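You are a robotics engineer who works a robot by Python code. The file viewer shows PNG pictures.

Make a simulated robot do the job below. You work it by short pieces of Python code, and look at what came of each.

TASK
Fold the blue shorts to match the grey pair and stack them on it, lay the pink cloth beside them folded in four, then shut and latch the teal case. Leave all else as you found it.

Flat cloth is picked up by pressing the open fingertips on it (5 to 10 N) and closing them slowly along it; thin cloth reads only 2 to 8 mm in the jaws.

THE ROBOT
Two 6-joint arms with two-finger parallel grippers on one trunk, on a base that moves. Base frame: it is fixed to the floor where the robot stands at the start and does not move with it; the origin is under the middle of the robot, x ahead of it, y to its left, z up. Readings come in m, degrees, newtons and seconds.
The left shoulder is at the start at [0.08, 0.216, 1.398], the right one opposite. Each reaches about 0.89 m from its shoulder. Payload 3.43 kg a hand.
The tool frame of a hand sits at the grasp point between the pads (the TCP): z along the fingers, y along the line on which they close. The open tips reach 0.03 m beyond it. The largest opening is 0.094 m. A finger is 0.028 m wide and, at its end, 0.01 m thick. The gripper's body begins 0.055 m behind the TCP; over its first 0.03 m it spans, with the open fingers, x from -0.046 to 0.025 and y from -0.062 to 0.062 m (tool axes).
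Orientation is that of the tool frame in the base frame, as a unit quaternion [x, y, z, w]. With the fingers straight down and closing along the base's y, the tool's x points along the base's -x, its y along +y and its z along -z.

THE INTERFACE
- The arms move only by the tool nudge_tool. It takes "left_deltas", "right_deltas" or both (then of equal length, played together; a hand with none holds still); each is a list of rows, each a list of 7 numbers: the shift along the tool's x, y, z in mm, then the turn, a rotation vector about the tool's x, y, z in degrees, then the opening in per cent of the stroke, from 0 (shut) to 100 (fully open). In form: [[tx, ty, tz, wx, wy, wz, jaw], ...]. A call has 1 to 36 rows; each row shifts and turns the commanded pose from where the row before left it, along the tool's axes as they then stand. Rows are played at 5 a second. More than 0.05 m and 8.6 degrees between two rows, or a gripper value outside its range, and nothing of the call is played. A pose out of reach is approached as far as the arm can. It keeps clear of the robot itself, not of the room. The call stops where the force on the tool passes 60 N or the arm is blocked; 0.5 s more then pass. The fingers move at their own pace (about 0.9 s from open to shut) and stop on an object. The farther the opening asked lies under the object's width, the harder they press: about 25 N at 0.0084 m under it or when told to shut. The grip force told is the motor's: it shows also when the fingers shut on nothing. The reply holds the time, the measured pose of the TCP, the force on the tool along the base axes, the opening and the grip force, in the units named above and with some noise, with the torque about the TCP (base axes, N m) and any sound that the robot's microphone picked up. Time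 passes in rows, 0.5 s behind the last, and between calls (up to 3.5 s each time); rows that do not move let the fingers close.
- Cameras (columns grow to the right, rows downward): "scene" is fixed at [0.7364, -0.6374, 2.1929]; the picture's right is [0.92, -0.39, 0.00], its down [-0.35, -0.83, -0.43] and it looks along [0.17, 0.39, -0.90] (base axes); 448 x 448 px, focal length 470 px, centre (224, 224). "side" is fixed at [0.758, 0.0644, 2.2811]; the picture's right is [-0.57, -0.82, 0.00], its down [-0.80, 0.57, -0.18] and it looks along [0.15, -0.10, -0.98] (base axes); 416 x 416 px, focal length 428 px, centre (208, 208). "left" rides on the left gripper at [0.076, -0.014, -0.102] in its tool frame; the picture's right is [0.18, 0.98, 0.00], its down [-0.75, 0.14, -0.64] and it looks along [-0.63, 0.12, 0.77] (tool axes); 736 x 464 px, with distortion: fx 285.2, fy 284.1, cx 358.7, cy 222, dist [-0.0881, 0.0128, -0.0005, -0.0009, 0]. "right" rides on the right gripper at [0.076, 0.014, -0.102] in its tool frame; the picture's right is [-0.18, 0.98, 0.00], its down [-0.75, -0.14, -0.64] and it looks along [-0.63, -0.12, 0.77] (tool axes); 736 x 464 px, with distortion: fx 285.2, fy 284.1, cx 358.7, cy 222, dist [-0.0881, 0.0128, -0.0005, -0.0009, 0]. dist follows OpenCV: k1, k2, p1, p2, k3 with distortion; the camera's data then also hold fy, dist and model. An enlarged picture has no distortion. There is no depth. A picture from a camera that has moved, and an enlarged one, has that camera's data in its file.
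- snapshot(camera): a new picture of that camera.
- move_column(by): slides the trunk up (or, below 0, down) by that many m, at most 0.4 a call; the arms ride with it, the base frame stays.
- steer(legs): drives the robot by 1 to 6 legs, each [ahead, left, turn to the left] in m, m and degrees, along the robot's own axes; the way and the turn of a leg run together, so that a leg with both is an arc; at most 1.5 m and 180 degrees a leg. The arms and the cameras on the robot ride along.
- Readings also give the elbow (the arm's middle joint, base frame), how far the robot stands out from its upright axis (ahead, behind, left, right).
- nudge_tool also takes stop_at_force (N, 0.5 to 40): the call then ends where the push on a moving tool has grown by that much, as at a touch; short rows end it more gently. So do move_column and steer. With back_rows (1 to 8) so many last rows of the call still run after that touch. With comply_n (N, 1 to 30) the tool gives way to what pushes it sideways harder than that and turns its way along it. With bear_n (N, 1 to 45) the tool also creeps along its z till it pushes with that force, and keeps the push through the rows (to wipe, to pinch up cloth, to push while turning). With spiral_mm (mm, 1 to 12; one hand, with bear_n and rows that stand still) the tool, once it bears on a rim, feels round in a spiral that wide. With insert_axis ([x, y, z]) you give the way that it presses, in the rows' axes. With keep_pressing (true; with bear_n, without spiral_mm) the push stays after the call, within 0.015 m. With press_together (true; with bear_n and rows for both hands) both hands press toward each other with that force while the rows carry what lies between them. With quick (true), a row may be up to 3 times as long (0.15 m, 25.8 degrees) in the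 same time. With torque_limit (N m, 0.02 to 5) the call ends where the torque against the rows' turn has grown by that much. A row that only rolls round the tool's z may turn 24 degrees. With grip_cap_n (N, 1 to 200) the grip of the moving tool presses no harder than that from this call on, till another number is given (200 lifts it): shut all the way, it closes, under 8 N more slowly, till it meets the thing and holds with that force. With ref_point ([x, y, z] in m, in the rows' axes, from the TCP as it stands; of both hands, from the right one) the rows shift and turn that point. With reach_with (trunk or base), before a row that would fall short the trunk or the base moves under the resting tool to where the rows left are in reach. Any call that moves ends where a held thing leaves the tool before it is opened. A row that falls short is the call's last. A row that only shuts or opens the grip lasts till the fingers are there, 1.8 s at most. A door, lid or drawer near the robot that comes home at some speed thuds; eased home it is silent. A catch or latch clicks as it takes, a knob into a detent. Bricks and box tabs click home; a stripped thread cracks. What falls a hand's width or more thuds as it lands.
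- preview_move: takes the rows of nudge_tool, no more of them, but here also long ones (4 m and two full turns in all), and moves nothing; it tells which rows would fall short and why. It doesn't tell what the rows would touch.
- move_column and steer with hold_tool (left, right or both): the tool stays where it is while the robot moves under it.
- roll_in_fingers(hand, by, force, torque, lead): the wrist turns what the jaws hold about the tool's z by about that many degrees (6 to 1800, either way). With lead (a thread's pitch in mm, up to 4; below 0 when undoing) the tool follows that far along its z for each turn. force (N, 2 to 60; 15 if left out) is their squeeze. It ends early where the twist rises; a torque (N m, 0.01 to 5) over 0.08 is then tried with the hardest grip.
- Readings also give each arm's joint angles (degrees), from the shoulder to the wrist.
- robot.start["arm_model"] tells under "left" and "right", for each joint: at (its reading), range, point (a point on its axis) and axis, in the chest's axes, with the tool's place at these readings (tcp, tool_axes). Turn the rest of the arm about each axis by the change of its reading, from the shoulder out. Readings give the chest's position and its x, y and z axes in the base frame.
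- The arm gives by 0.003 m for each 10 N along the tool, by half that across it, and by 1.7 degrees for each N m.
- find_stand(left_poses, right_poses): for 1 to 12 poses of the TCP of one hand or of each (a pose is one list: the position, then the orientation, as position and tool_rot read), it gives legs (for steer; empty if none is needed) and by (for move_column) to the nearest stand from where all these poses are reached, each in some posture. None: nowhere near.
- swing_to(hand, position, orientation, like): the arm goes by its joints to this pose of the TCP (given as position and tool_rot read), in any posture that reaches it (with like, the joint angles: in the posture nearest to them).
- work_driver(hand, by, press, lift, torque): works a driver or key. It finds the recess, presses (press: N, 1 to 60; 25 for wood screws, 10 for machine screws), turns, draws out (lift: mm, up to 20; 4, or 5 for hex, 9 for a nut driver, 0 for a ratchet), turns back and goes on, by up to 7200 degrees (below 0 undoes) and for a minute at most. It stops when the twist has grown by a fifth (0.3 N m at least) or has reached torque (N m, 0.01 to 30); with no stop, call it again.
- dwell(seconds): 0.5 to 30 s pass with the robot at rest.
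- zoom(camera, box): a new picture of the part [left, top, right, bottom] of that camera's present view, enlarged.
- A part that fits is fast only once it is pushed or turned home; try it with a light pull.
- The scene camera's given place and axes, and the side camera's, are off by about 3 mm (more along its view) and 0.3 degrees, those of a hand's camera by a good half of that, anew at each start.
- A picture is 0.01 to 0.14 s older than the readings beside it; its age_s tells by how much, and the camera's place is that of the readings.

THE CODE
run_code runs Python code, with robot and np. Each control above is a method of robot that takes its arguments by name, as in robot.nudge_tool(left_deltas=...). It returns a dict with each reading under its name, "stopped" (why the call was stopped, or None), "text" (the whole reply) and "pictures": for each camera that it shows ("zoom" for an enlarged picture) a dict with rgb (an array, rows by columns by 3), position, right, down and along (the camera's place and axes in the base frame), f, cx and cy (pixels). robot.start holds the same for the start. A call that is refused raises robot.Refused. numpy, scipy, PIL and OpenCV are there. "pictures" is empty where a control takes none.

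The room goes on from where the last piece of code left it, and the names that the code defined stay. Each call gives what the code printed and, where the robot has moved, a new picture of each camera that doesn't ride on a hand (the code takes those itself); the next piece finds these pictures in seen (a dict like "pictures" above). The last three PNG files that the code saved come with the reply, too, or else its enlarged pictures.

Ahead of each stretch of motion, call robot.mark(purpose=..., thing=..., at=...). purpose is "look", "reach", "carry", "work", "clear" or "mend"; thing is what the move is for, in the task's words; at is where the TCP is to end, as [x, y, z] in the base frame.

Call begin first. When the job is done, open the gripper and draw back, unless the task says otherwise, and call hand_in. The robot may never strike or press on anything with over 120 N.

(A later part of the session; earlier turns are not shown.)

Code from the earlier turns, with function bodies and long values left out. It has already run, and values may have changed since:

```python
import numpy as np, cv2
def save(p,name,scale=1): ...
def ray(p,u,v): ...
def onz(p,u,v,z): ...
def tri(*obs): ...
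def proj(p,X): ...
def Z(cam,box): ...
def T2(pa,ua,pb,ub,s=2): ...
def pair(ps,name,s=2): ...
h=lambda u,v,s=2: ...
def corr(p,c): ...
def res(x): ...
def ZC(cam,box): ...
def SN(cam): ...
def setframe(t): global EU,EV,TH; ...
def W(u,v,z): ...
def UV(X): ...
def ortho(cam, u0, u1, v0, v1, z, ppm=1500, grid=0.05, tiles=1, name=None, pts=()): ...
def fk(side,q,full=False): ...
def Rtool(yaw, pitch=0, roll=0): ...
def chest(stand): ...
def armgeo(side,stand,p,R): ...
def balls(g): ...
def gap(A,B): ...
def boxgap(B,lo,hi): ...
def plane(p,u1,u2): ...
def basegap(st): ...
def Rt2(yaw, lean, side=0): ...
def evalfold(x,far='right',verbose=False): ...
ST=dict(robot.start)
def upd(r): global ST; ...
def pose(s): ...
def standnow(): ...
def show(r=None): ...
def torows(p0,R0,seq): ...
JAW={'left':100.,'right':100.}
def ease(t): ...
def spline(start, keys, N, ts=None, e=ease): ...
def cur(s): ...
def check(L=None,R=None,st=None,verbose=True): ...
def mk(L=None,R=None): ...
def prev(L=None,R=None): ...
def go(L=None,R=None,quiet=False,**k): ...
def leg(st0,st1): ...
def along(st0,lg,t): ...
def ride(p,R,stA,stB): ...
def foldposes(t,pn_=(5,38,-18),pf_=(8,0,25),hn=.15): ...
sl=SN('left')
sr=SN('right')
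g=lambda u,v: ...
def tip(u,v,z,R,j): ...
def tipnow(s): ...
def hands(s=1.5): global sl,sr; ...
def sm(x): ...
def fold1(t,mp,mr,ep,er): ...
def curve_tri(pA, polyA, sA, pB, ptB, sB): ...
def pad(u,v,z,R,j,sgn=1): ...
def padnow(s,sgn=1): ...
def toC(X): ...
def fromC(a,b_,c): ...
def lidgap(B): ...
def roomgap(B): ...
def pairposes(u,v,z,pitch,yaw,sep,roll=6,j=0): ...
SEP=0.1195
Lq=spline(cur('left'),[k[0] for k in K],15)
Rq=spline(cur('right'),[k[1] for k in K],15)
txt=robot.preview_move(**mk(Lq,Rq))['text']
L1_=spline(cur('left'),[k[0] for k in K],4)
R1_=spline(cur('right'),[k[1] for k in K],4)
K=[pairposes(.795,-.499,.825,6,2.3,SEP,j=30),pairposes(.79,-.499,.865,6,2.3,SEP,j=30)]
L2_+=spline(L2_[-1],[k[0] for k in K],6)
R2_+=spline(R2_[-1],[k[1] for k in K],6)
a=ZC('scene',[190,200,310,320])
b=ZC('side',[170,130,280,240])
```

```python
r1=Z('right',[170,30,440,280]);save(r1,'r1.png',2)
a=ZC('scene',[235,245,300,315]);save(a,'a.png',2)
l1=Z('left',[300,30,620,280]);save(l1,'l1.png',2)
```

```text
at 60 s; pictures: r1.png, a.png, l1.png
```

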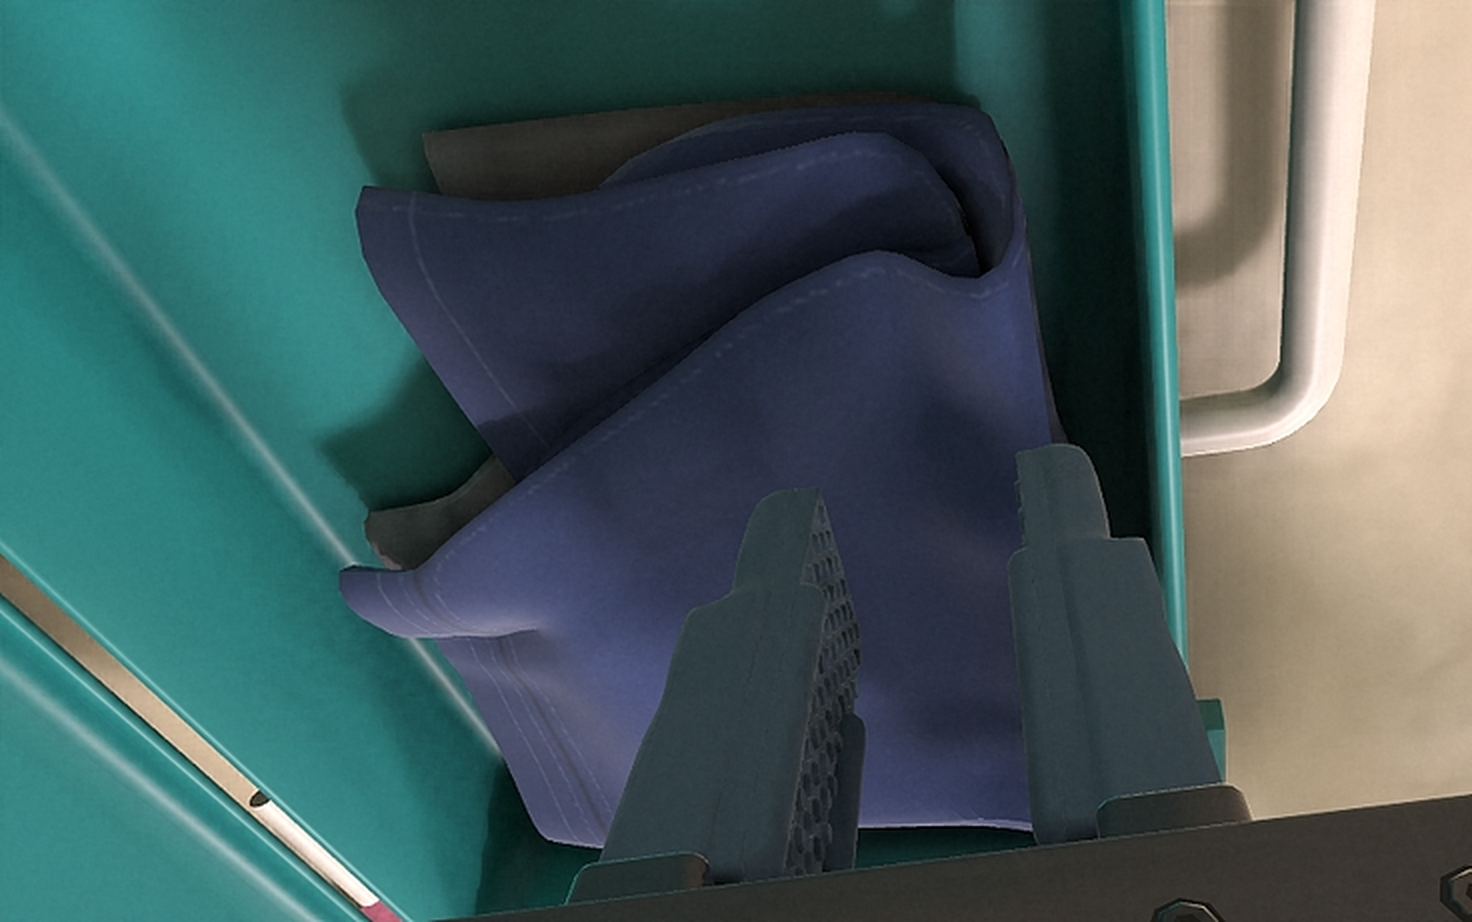

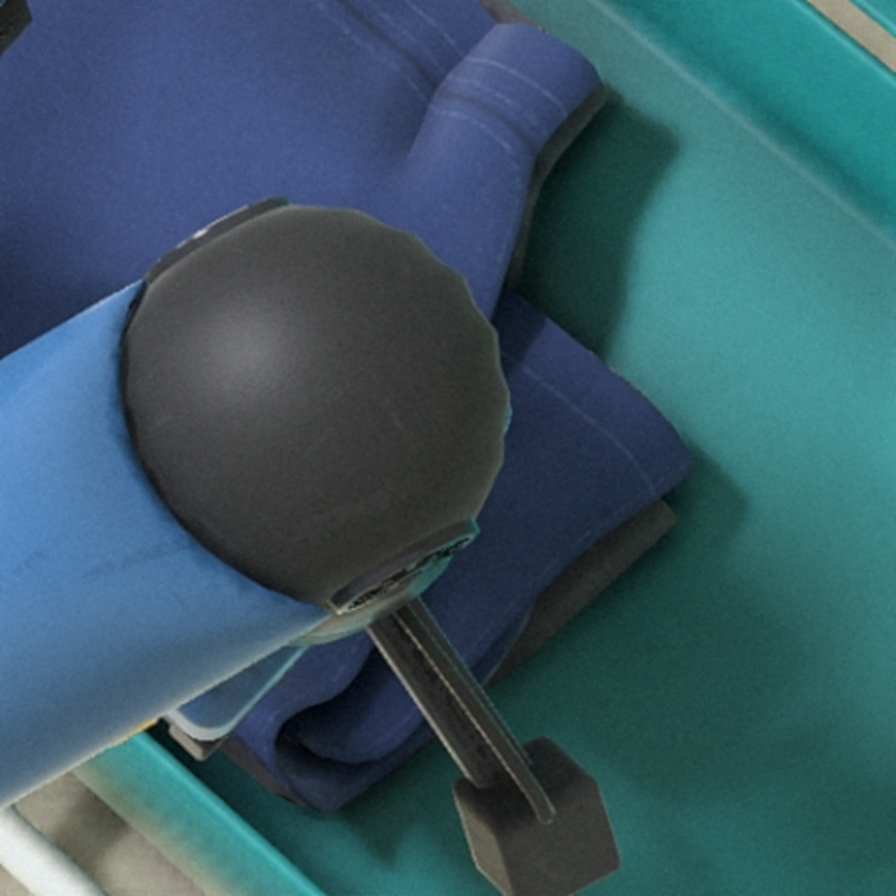

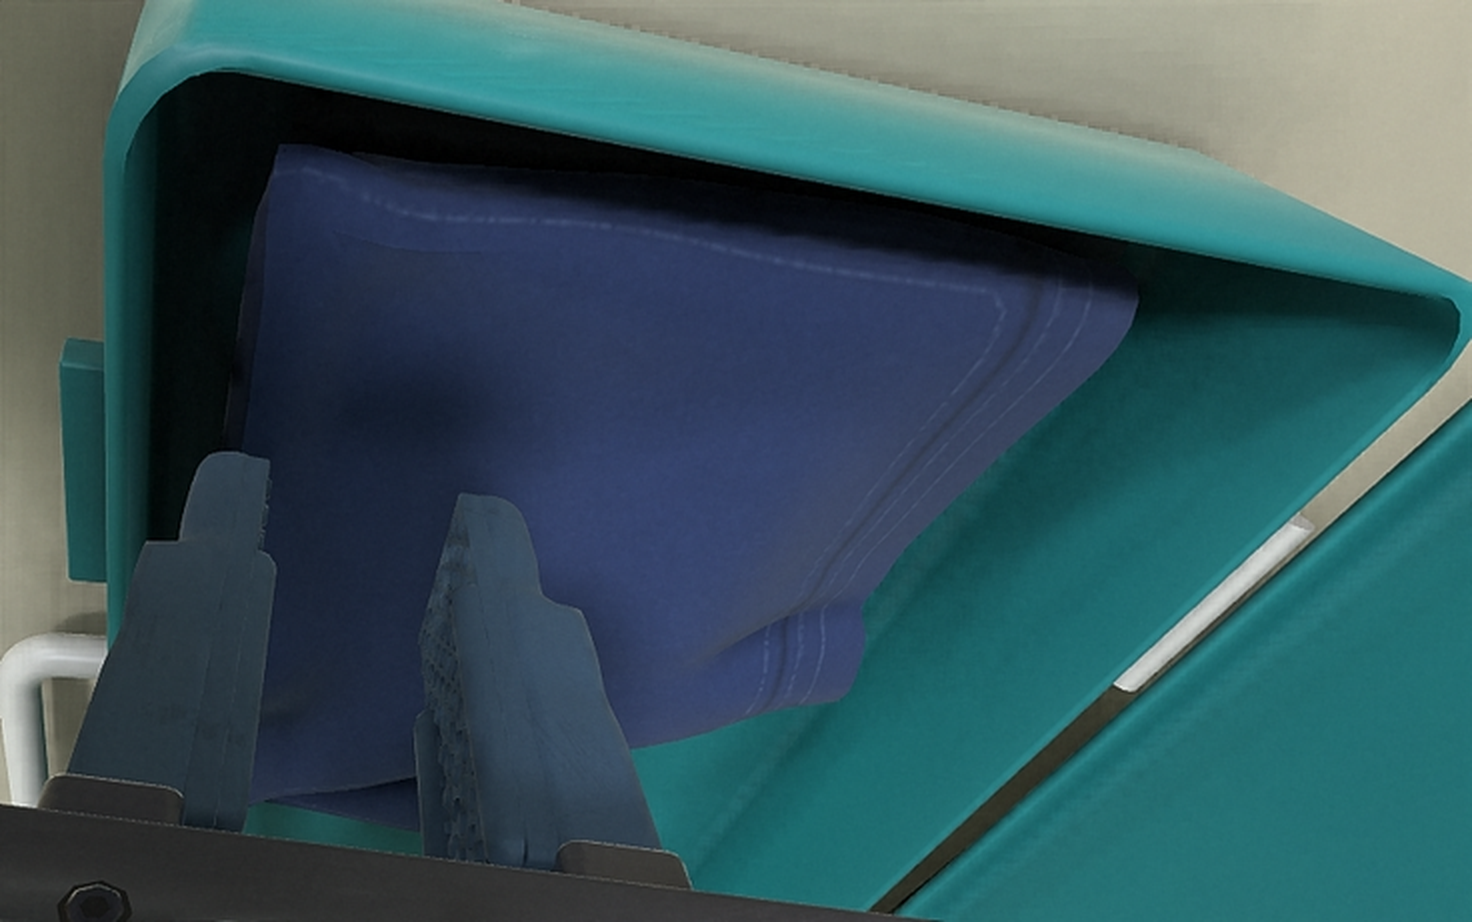

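```python
for n,q1,q2 in[('waist corner',(342,570),(599,78)),('hem corner',(363,187),(694,468)),('fold notch',(985,275),(277,738)),('fold low',(985,115),(328,811)),('grey hem',(424,133),(676,517))]:
    X,e=tri((r1,*h(*q1)),(a,*h(*q2)));print(n,UV(X),e)
print('waist corner l/r',UV(tri((r1,*h(342,570)),(l1,*h(838,700)))[0]))
print('crease top',UV(tri((r1,*h(548,838)),(l1,*h(1138,300)))[0]))
ortho('side',0.95,1.17,-0.46,-0.10,0.77,ppm=3500,grid=0.02,tiles=2,name='o2.png');ortho('scene',0.95,1.17,-0.46,-0.10,0.77,ppm=3500,grid=0.02,tiles=2,name='o1.png')
```

```text
waist corner [ 0.9651 -0.5761  0.7992] [0.5, 0.5]
hem corner [ 0.9106 -0.6601  0.7904] [0.0, 0.0]
fold notch [ 0.7872 -0.6392  0.8103] [2.5, 2.5]
fold low [ 0.7883 -0.6563  0.7825] [1.0, 1.0]
grey hem [ 0.904  -0.6634  0.7727] [0.3, 0.3]
waist corner l/r [ 0.9695 -0.5743  0.7973]
crease top [ 0.9665 -0.4522  0.7928]
at 60 s; pictures: o2.png, o1.png
```

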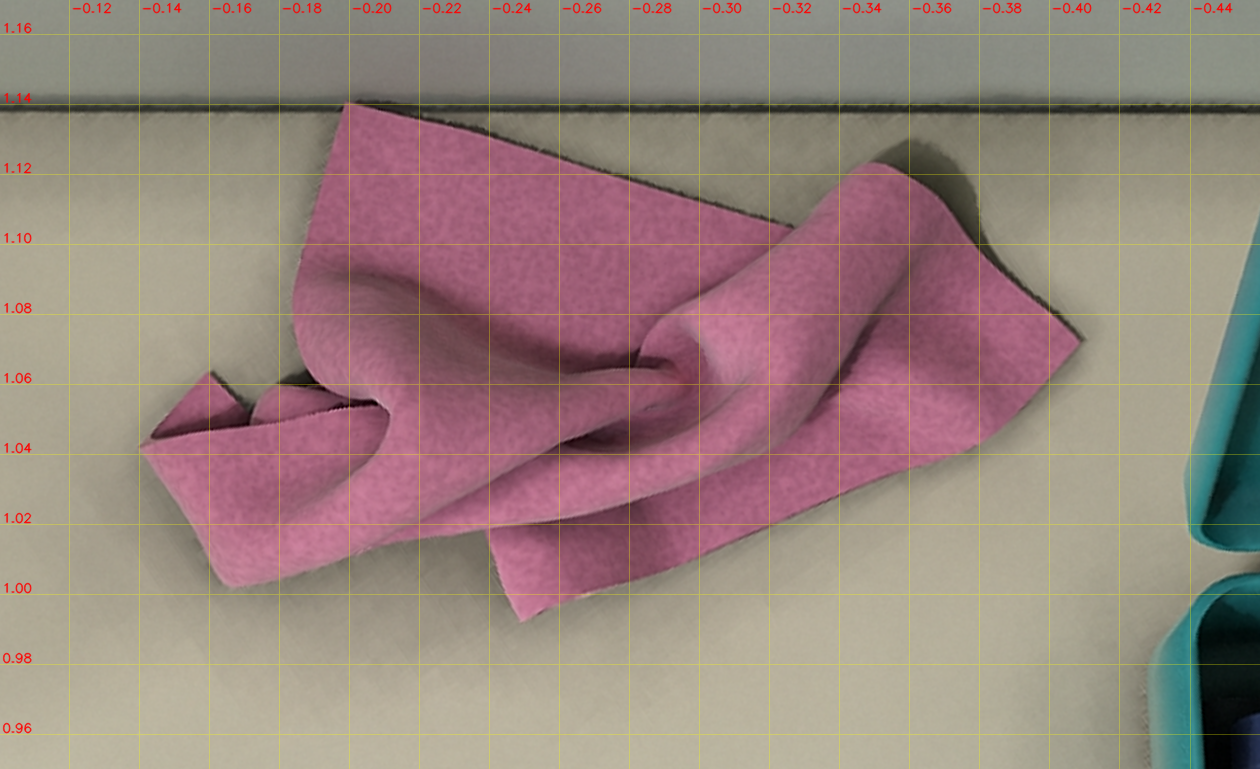

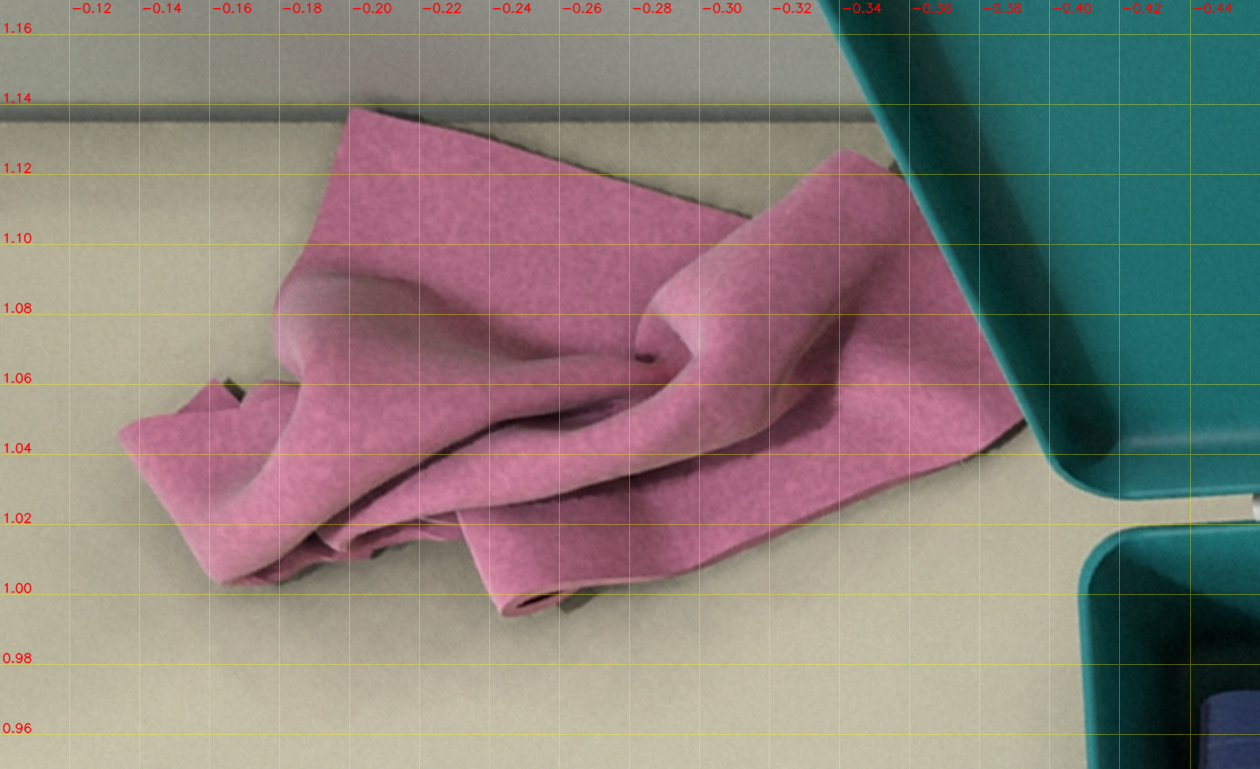

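```python
RA=Rt2(-8,22);DZ=-.11
st=standnow();st2=(*st[:3],st[3]+DZ)
check([tip(1.113,-.218,.767,RA,38)],[tip(.88,-.40,.88,Rt2(0,25),45)],st2)
Lq=spline(cur('left'),[tip(.88,-.40,.92,Rtool(-60,12,-4),34),tip(1.095,-.22,.93,RA,38)],16)
Rq=spline(cur('right'),[tip(.80,-.58,.93,Rtool(65,14,4),36),tip(.86,-.44,1.0,Rt2(0,25),40)],16)
check(Lq,Rq);prev(Lq,Rq)
```

```text
{'arms': (0.11, 0), 'box': (0.171, 0), 'wall': (0.013, 0), 'fan': (0.134, 0), 'lid': (0.113, 0), 'reachL': (0.031, 0), 'reachR': (0.217, 0), 'wpL': (55.101, 0), 'wpR': (22.342, 0), 'yawL': (106.385, 0), 'yawR': (78.556, 0)}
{'arms': (0.044, 0), 'box': (0.192, 15), 'wall': (0.031, 15), 'fan': (0.13, 5), 'lid': (0.096, 10), 'reachL': (0.07, 15), 'reachR': (0.178, 0), 'wpL': (22.212, 5), 'wpR': (16.068, 7), 'yawL': (68.088, 0), 'yawR': (83.271, 15)}
left_deltas 16 max step 36.4 7.0
right_deltas 16 max step 21.0 8.3
every row is in reach
at 60 s; pictures: scene, side
```

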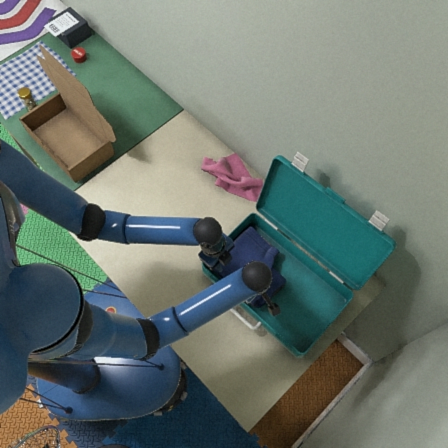

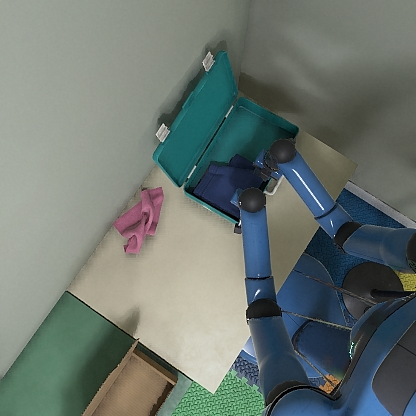

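```python
robot.mark(purpose='reach',thing='pink cloth',at=[float(x) for x in tip(1.113,-.218,.767,RA,38)[0]])
go(Lq,Rq,quiet=True)
r=upd(robot.move_column(by=DZ));show(r);print(tipnow('left'),tipnow('right'));hands()
ortho(sl,1.0,1.17,-0.32,-0.12,0.765,ppm=4000,grid=0.02,name='o1.png')
```

```text
left uvz [ 1.0843 -0.2197  0.8483] zaxis [ 0.37 -0.05 -0.93] w 0.034 grip 0.0 F [ 0.6  0.1 -1.9] q [-0.3, 34.8, 0.0, 66.8, -1.1, -79.7, 3.0]
right uvz [ 0.8482 -0.4395  0.9183] zaxis [ 0.43 -0.01 -0.9 ] w 0.0384 grip 0.0 F [0.7 0.7 3. ] q [-23.8, 12.2, 0.0, 115.1, -6.0, -102.6, 10.7]
t 65.7 stand [  0.342  -0.3   -10.9     1.288] out [0.74, 0.36, 0.35, 0.34]
[ 1.0954 -0.2212  0.8205] [ 0.861  -0.4397  0.8912]
at 66 s; pictures: scene, side, sl.png, sr.png, o1.png
```

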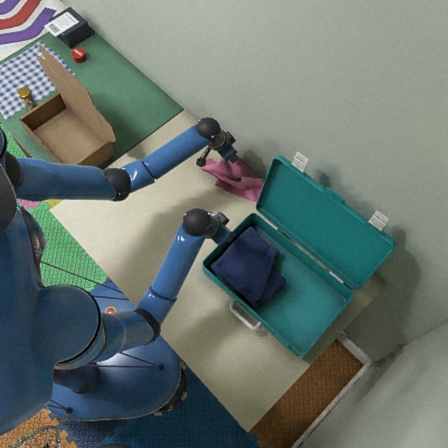

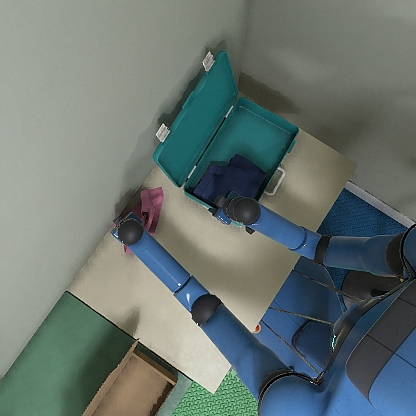

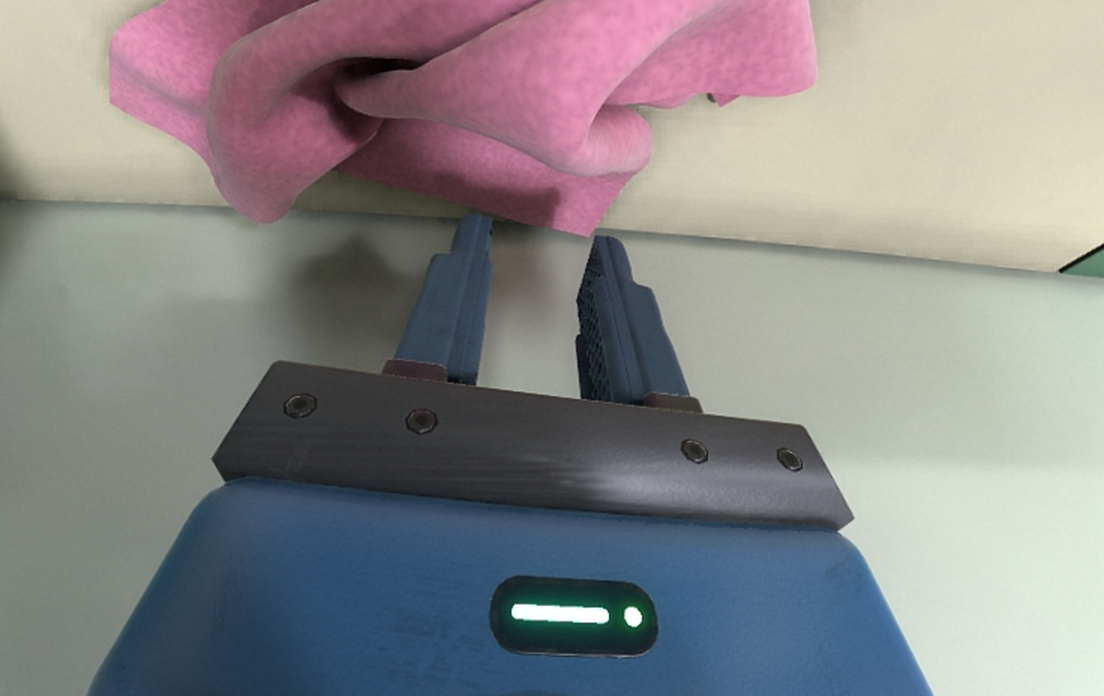

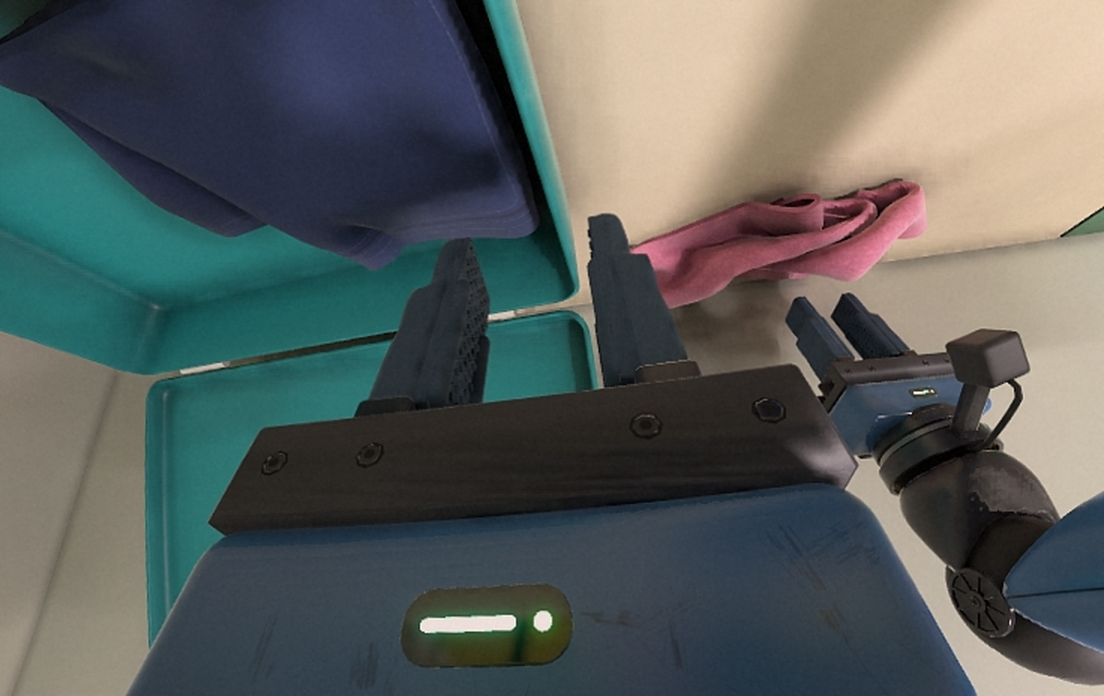

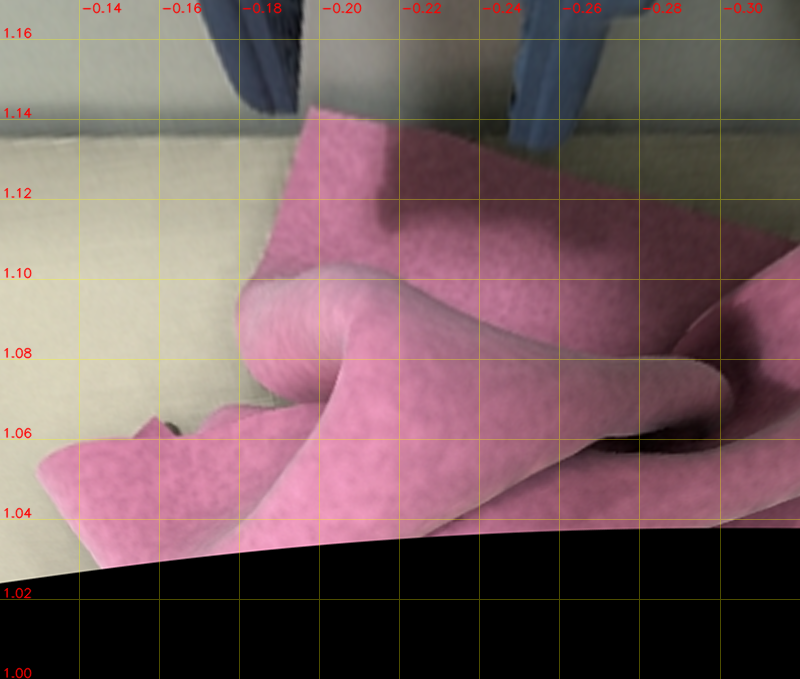

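```python
RA=Rt2(-8,20)
Lq=spline(cur('left'),[tip(1.111,-.2195,.79,RA,38),tip(1.114,-.219,.7695,RA,38)],6)
check(Lq);go(Lq,quiet=True);print(ST['left_contact_force'],tipnow('left'))
r=upd(robot.nudge_tool(left_deltas=[[0,0,0,0,0,0,38]]*4,bear_n=7,keep_pressing=True));print(ST['left_contact_force'],tipnow('left'))
if ST['left_contact_force'][2]>4.5:
    js=[33,28,23,18,12,6,0,0,0]
    r=upd(robot.nudge_tool(left_deltas=[[0,0,0,0,0,0,j] for j in js],bear_n=7));JAW['left']=0
show(r);sl=SN('left');save(sl,'sl.png',1.5)
```

```text
{'arms': (0.149, 0), 'box': (0.168, 5), 'wall': (0.01, 5), 'fan': (0.13, 5), 'lid': (0.132, 0), 'reachL': (0.026, 5), 'reachR': (0.248, 5), 'wpL': (43.22, 0), 'wpR': (19.243, 0), 'yawL': (106.442, 5), 'yawR': (83.051, 0)}
[2.1, 0.3, -0.3] [ 1.1138 -0.2185  0.7689]
[0.1, -0.3, 6.0] [ 1.1158 -0.2188  0.7678]
left uvz [ 1.1073 -0.2179  0.7957] zaxis [ 0.35 -0.05 -0.94] w 0.0064 grip 4.2 F [1.  1.4 7.7] q [0.3, 41.7, 0.0, 45.1, -1.0, -66.4, 2.6]
right uvz [ 0.8464 -0.4396  0.918 ] zaxis [ 0.43 -0.01 -0.9 ] w 0.0384 grip 0.2 F [1.2 1.2 2.8] q [-23.8, 12.0, 0.0, 115.1, -6.0, -102.5, 10.7]
t 76.6 stand [  0.342  -0.3   -10.9     1.288] out [0.76, 0.36, 0.35, 0.34]
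  > left_mean force: [0.6, 1.31, 7.52]
  > right_mean force: [0.72, 1.09, 3.07]
  > left joints allow a turn about the tool's z of: [170.0, -170.0]
at 77 s; pictures: scene, side, sl.png
```

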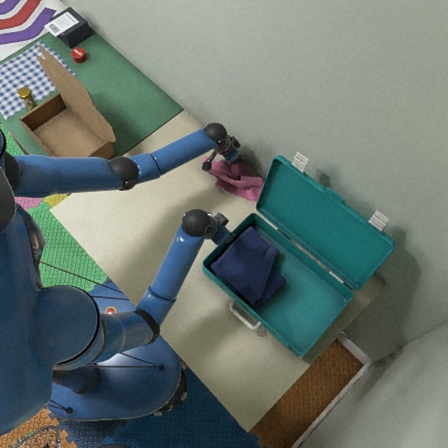

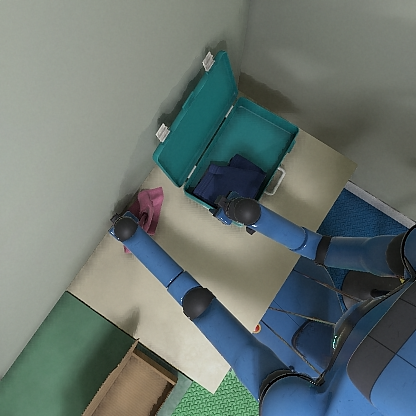

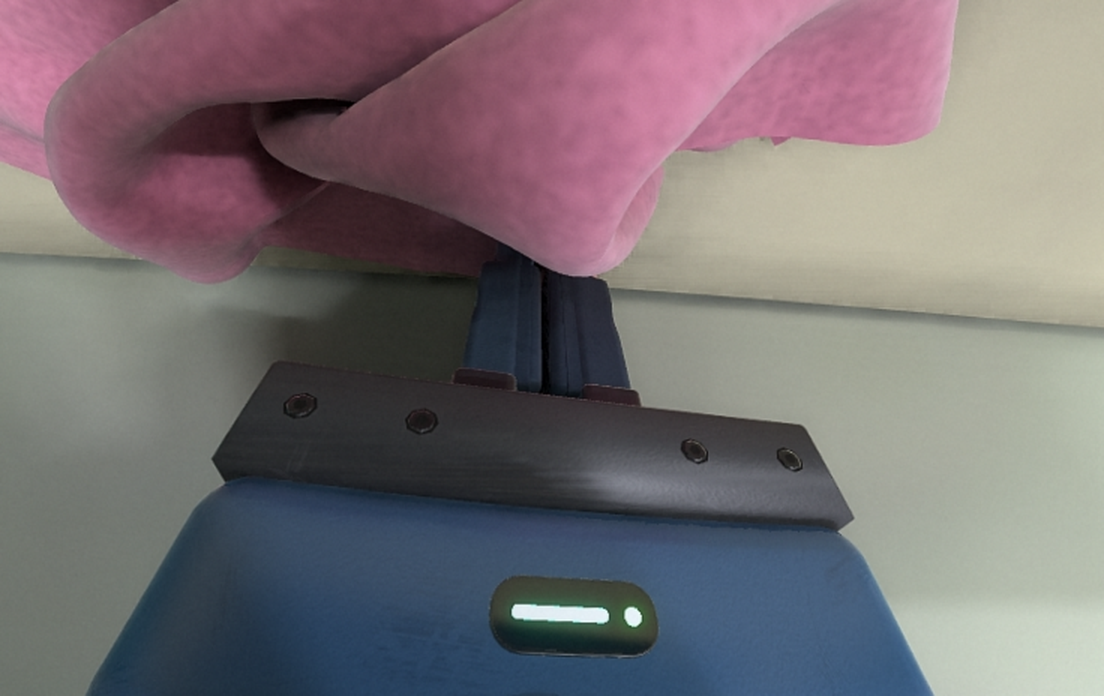

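```python
Lq=spline(cur('left'),[tip(1.10,-.195,.835,Rt2(-6,26),0),tip(1.055,-.12,.87,Rt2(0,33),0),tip(1.0,-.06,.87,Rt2(8,36),0)],14)
check(Lq)
robot.mark(purpose='work',thing='pink cloth',at=[float(x) for x in Lq[-1][0]])
go(Lq);hands()
ortho('side',0.85,1.17,-0.46,0.0,0.77,ppm=2600,grid=0.02,tiles=2,name='o2.png')
```

```text
{'arms': (0.152, 0), 'box': (0.09, 13), 'wall': (0.009, 0), 'fan': (0.129, 13), 'lid': (0.134, 13), 'reachL': (0.029, 0), 'reachR': (0.249, 0), 'wpL': (38.567, 10), 'wpR': (19.195, 13), 'yawL': (92.669, 13), 'yawR': (82.993, 13)}
left uvz [ 0.9834 -0.0621  0.8896] zaxis [ 0.57  0.08 -0.81] w 0.006 grip 3.5 F [ 2.  -1.5 -0.4] q [14.0, 11.1, 0.0, 107.1, -3.0, -83.0, 4.0]
right uvz [ 0.8475 -0.4394  0.9174] zaxis [ 0.42 -0.01 -0.91] w 0.0384 grip 0.0 F [1.1 0.9 3.2] q [-23.8, 12.0, 0.0, 115.1, -6.0, -102.5, 10.7]
t 79.8 stand [  0.342  -0.3   -10.9     1.288] out [0.61, 0.36, 0.39, 0.34]
  > left joints allow a turn about the tool's z of: [170.0, -160.0]
at 80 s; pictures: scene, side, sl.png, sr.png, o2.png
```

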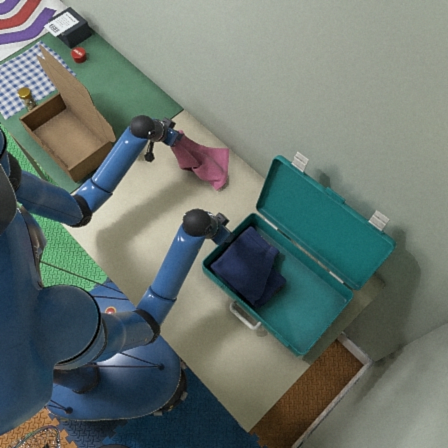

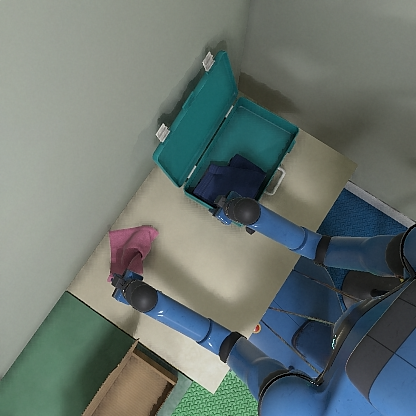

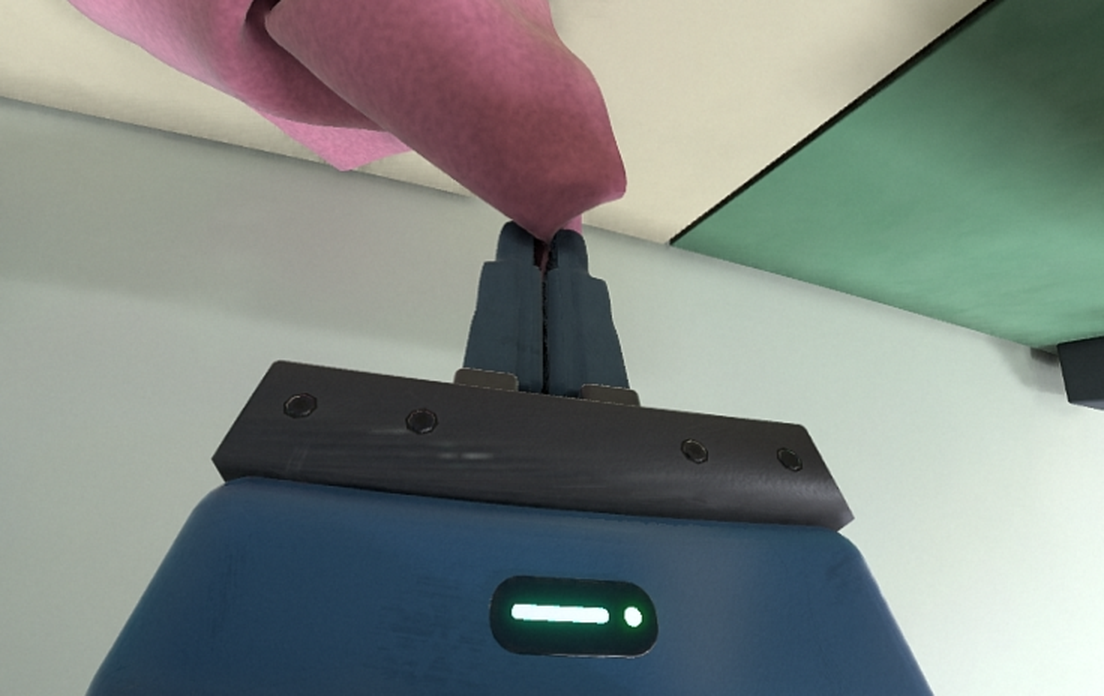

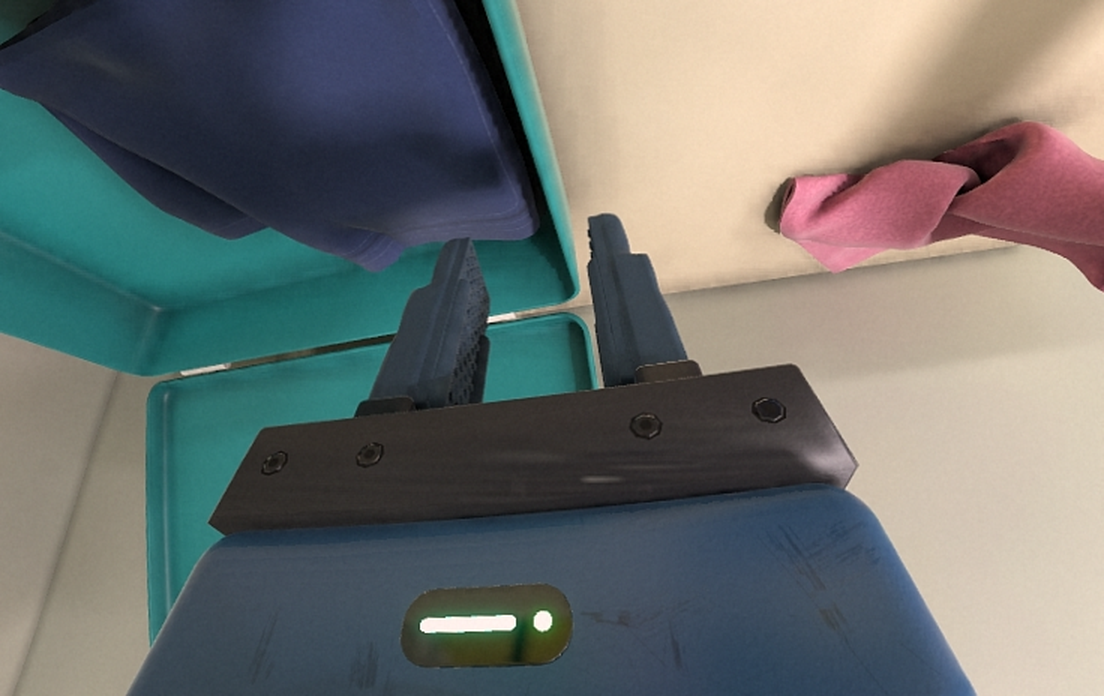

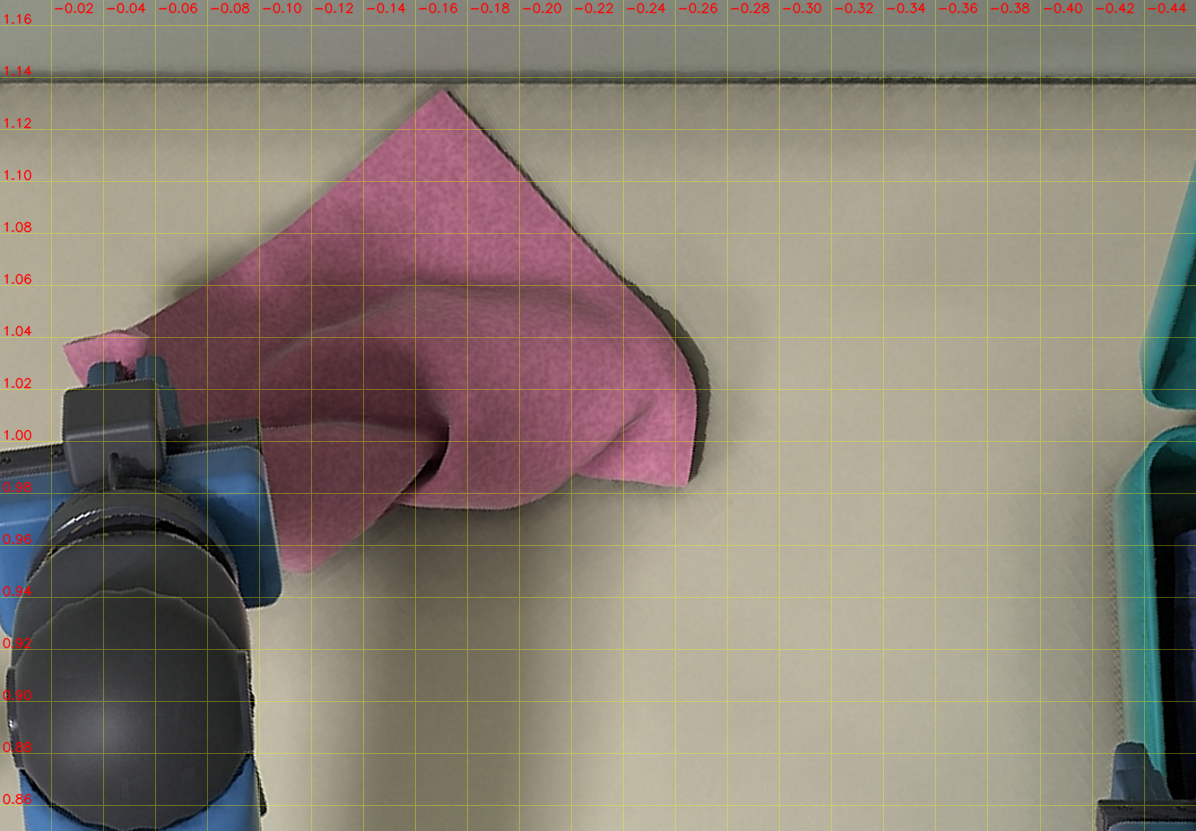

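```python
for S3 in[(.36,-.275,14,1.288),(.355,-.275,17,1.288),(.35,-.27,19,1.288)]:
  lg=leg(standnow(),S3);print(S3,[round(float(basegap(along(standnow(),lg,t))),3) for t in(.25,.5,.75,1)])
  for yw,ln in((20,25),(30,28),(35,30)):
    RB=Rt2(yw,ln);q=tip(1.103,-.163,.768,RB,38)
    pts=np.array([q[0]+RB@np.array(c) for c in[(-.046,-.02,-.055),(-.046,-.02,-.085),(-.025,-.062,-.055),(-.025,-.062,-.085),(-.014,-.028,.03)]])
    w=check([cur('left')],[q],S3,False);print('  ',yw,ln,w['arms'],w['reachR'],w['wpL'],'max u',(pts@EU).round(3))
```

```text
(0.36, -0.275, 14, 1.288) [0.041, 0.031, 0.026, 0.028]
   20 25 (0.032, 0) (0.019, 0) (43.601, 0) max u [1.115 1.103 1.112 1.1   1.124]
   30 28 (0.049, 0) (0.027, 0) (43.601, 0) max u [1.114 1.101 1.119 1.106 1.128]
   35 30 (0.059, 0) (0.03, 0) (43.601, 0) max u [1.112 1.1   1.121 1.109 1.129]
(0.355, -0.275, 17, 1.288) [0.041, 0.032, 0.031, 0.038]
   20 25 (0.032, 0) (0.026, 0) (45.164, 0) max u [1.115 1.103 1.112 1.1   1.124]
   30 28 (0.049, 0) (0.033, 0) (45.164, 0) max u [1.114 1.101 1.119 1.106 1.128]
   35 30 (0.059, 0) (0.036, 0) (45.164, 0) max u [1.112 1.1   1.121 1.109 1.129]
(0.35, -0.27, 19, 1.288) [0.04, 0.031, 0.033, 0.044]
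   20 25 (0.032, 0) (0.031, 0) (46.441, 0) max u [1.115 1.103 1.112 1.1   1.124]
   30 28 (0.049, 0) (0.038, 0) (46.441, 0) max u [1.114 1.101 1.119 1.106 1.128]
   35 30 (0.059, 0) (0.041, 0) (46.441, 0) max u [1.112 1.1   1.121 1.109 1.129]
at 80 s; pictures: none, as the robot has not moved
```

```python
S3=(.35,-.272,18,1.288);lg=leg(standnow(),S3)
RB=Rt2(40,27)
robot.mark(purpose='reach',thing='pink cloth',at=[float(x) for x in tip(1.106,-.162,.768,RB,38)[0]])
r=upd(robot.steer(legs=[lg],hold_tool='both'));show(r)
Rq=spline(cur('right'),[tip(1.0,-.29,.875,Rt2(22,27),38),tip(1.093,-.175,.815,RB,38)],12)
w=check(None,Rq);txt=robot.preview_move(**mk(None,Rq))['text'];print(txt)
if txt.startswith('every') and w['arms'][0]>.03:
    go(None,Rq);hands()
    ortho(sr,1.02,1.17,-0.26,-0.08,0.765,ppm=4000,grid=0.02,name='o1.png')
```

```text
left uvz [ 0.9836 -0.0611  0.8884] zaxis [ 0.57  0.08 -0.82] w 0.006 grip 3.4 F [ 3.1  0.2 -1.7] q [-22.5, 26.8, 0.0, 83.5, -7.5, -75.6, 11.6]
right uvz [ 0.848  -0.4384  0.9175] zaxis [ 0.42 -0.01 -0.91] w 0.0384 grip 0.1 F [2.2 0.4 2.1] q [15.3, -5.7, 0.0, 136.5, -1.7, -105.8, 2.2]
t 84.6 stand [ 0.354 -0.271 17.9    1.288] out [0.7, 0.38, 0.36, 0.36]
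{'arms': (0.048, 9), 'box': (0.084, 0), 'wall': (0.017, 11), 'fan': (0.216, 0), 'lid': (0.062, 5), 'reachL': (0.125, 0), 'reachR': (0.065, 11), 'wpL': (45.653, 0), 'wpR': (16.066, 0), 'yawL': (84.838, 0), 'yawR': (93.374, 0)}
every row is in reach
left uvz [ 0.9837 -0.0609  0.8882] zaxis [ 0.57  0.08 -0.82] w 0.006 grip 3.2 F [ 3.   0.  -1.5] q [-22.4, 26.7, 0.0, 83.5, -7.5, -75.6, 11.6]
right uvz [ 1.0818 -0.1835  0.8418] zaxis [ 0.34  0.29 -0.89] w 0.0356 grip 0.1 F [0.7 0.9 0.8] q [-3.7, 34.6, 0.0, 64.7, 8.4, -73.8, -18.3]
t 87.3 stand [ 0.354 -0.271 17.9    1.288] out [0.75, 0.38, 0.36, 0.35]
  > right joints allow a turn about the tool's z of: [190.0, -150.0]
at 87 s; pictures: scene, side, sl.png, sr.png, o1.png
```

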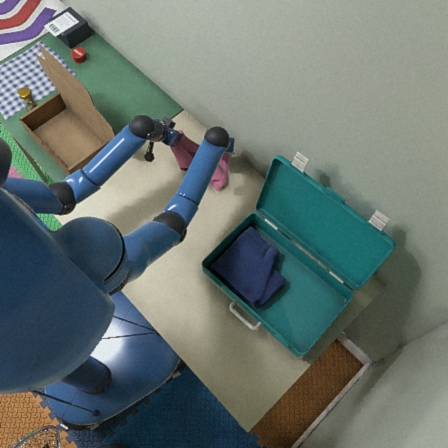

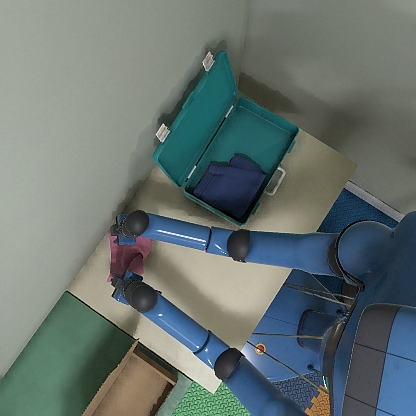

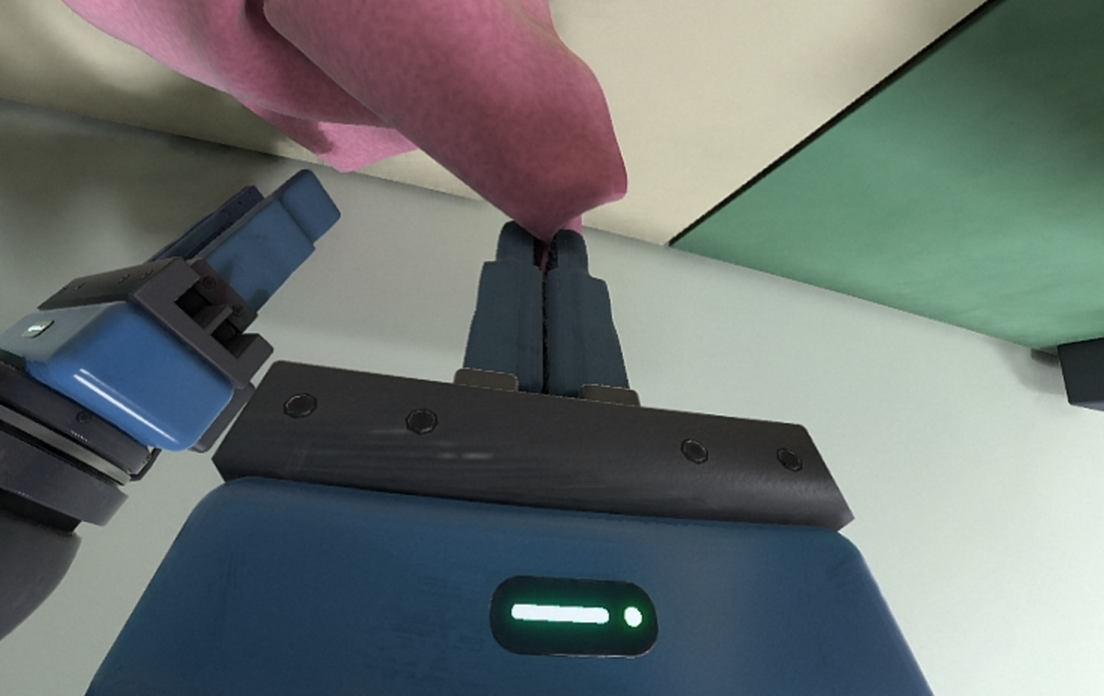

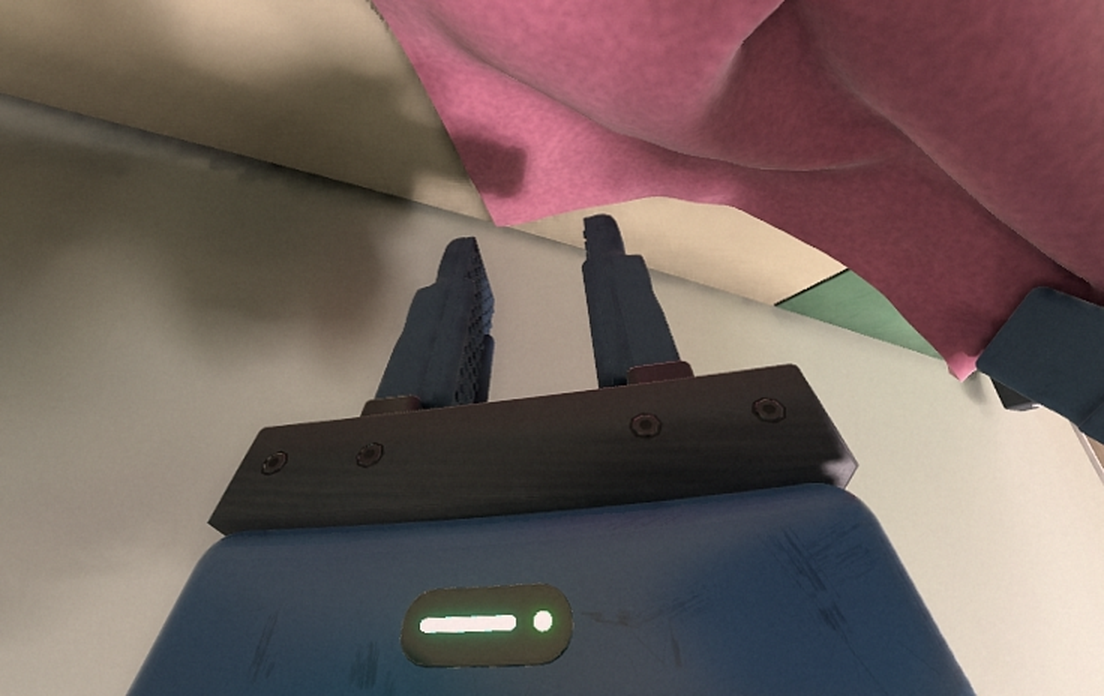

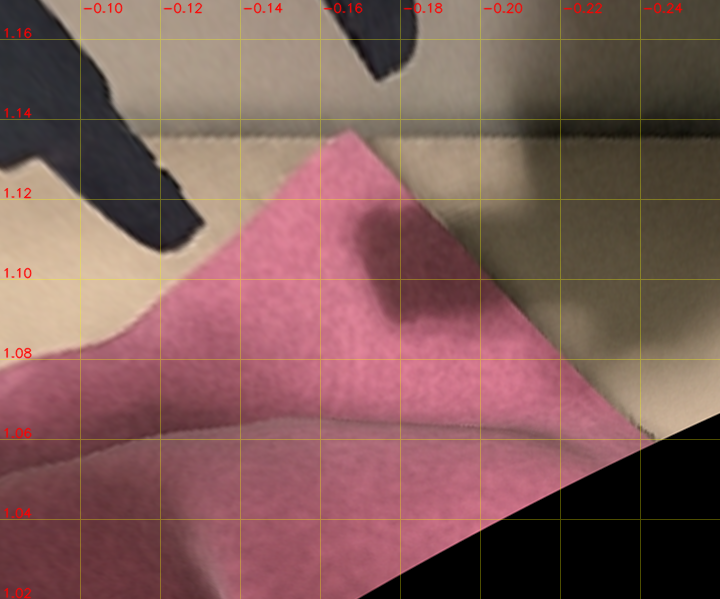

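```python
RB=Rt2(42,26)
Rq=spline(cur('right'),[tip(1.1065,-.1605,.7705,RB,38)],5)
check(None,Rq);go(None,Rq,quiet=True);print(ST['right_contact_force'],tipnow('right'))
r=upd(robot.nudge_tool(right_deltas=[[0,0,0,0,0,0,38]]*4,bear_n=8,keep_pressing=True));print(ST['right_contact_force'],tipnow('right'))
if ST['right_contact_force'][2]>5.5:
    js=[33,28,23,18,12,6,0,0]
    r=upd(robot.nudge_tool(right_deltas=[[0,0,0,0,0,0,j] for j in js],bear_n=8));JAW['right']=0
show(r);hands()
```

```text
{'arms': (0.052, 0), 'box': (0.084, 4), 'wall': (0.001, 4), 'fan': (0.26, 0), 'lid': (0.133, 0), 'reachL': (0.125, 4), 'reachR': (0.026, 4), 'wpL': (45.693, 0), 'wpR': (48.982, 0), 'yawL': (84.86, 4), 'yawR': (102.339, 4)}
[1.0, 0.6, 3.9] [ 1.1072 -0.1606  0.7701]
[0.7, 0.9, 5.5] [ 1.1079 -0.16    0.7689]
left uvz [ 0.9831 -0.0611  0.8889] zaxis [ 0.57  0.08 -0.81] w 0.006 grip 3.4 F [ 3.1 -0.  -1.5] q [-22.4, 26.7, 0.0, 83.5, -7.5, -75.6, 11.6]
right uvz [ 1.0979 -0.1689  0.7958] zaxis [ 0.33  0.3  -0.9 ] w 0.0356 grip 0.1 F [1.  0.6 5.5] q [-4.3, 40.6, 0.0, 45.6, 9.6, -61.4, -22.2]
t 89.7 stand [ 0.354 -0.271 17.9    1.288] out [0.78, 0.38, 0.36, 0.35]
  > left_mean force: [2.87, 1.08, -1.5]
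  > right_mean force: [0.69, 0.77, 4.11]
  > right_still pressing with: 8
  > right joints allow a turn about the tool's z of: [190.0, -150.0]
at 90 s; pictures: scene, side, sl.png, sr.png
```

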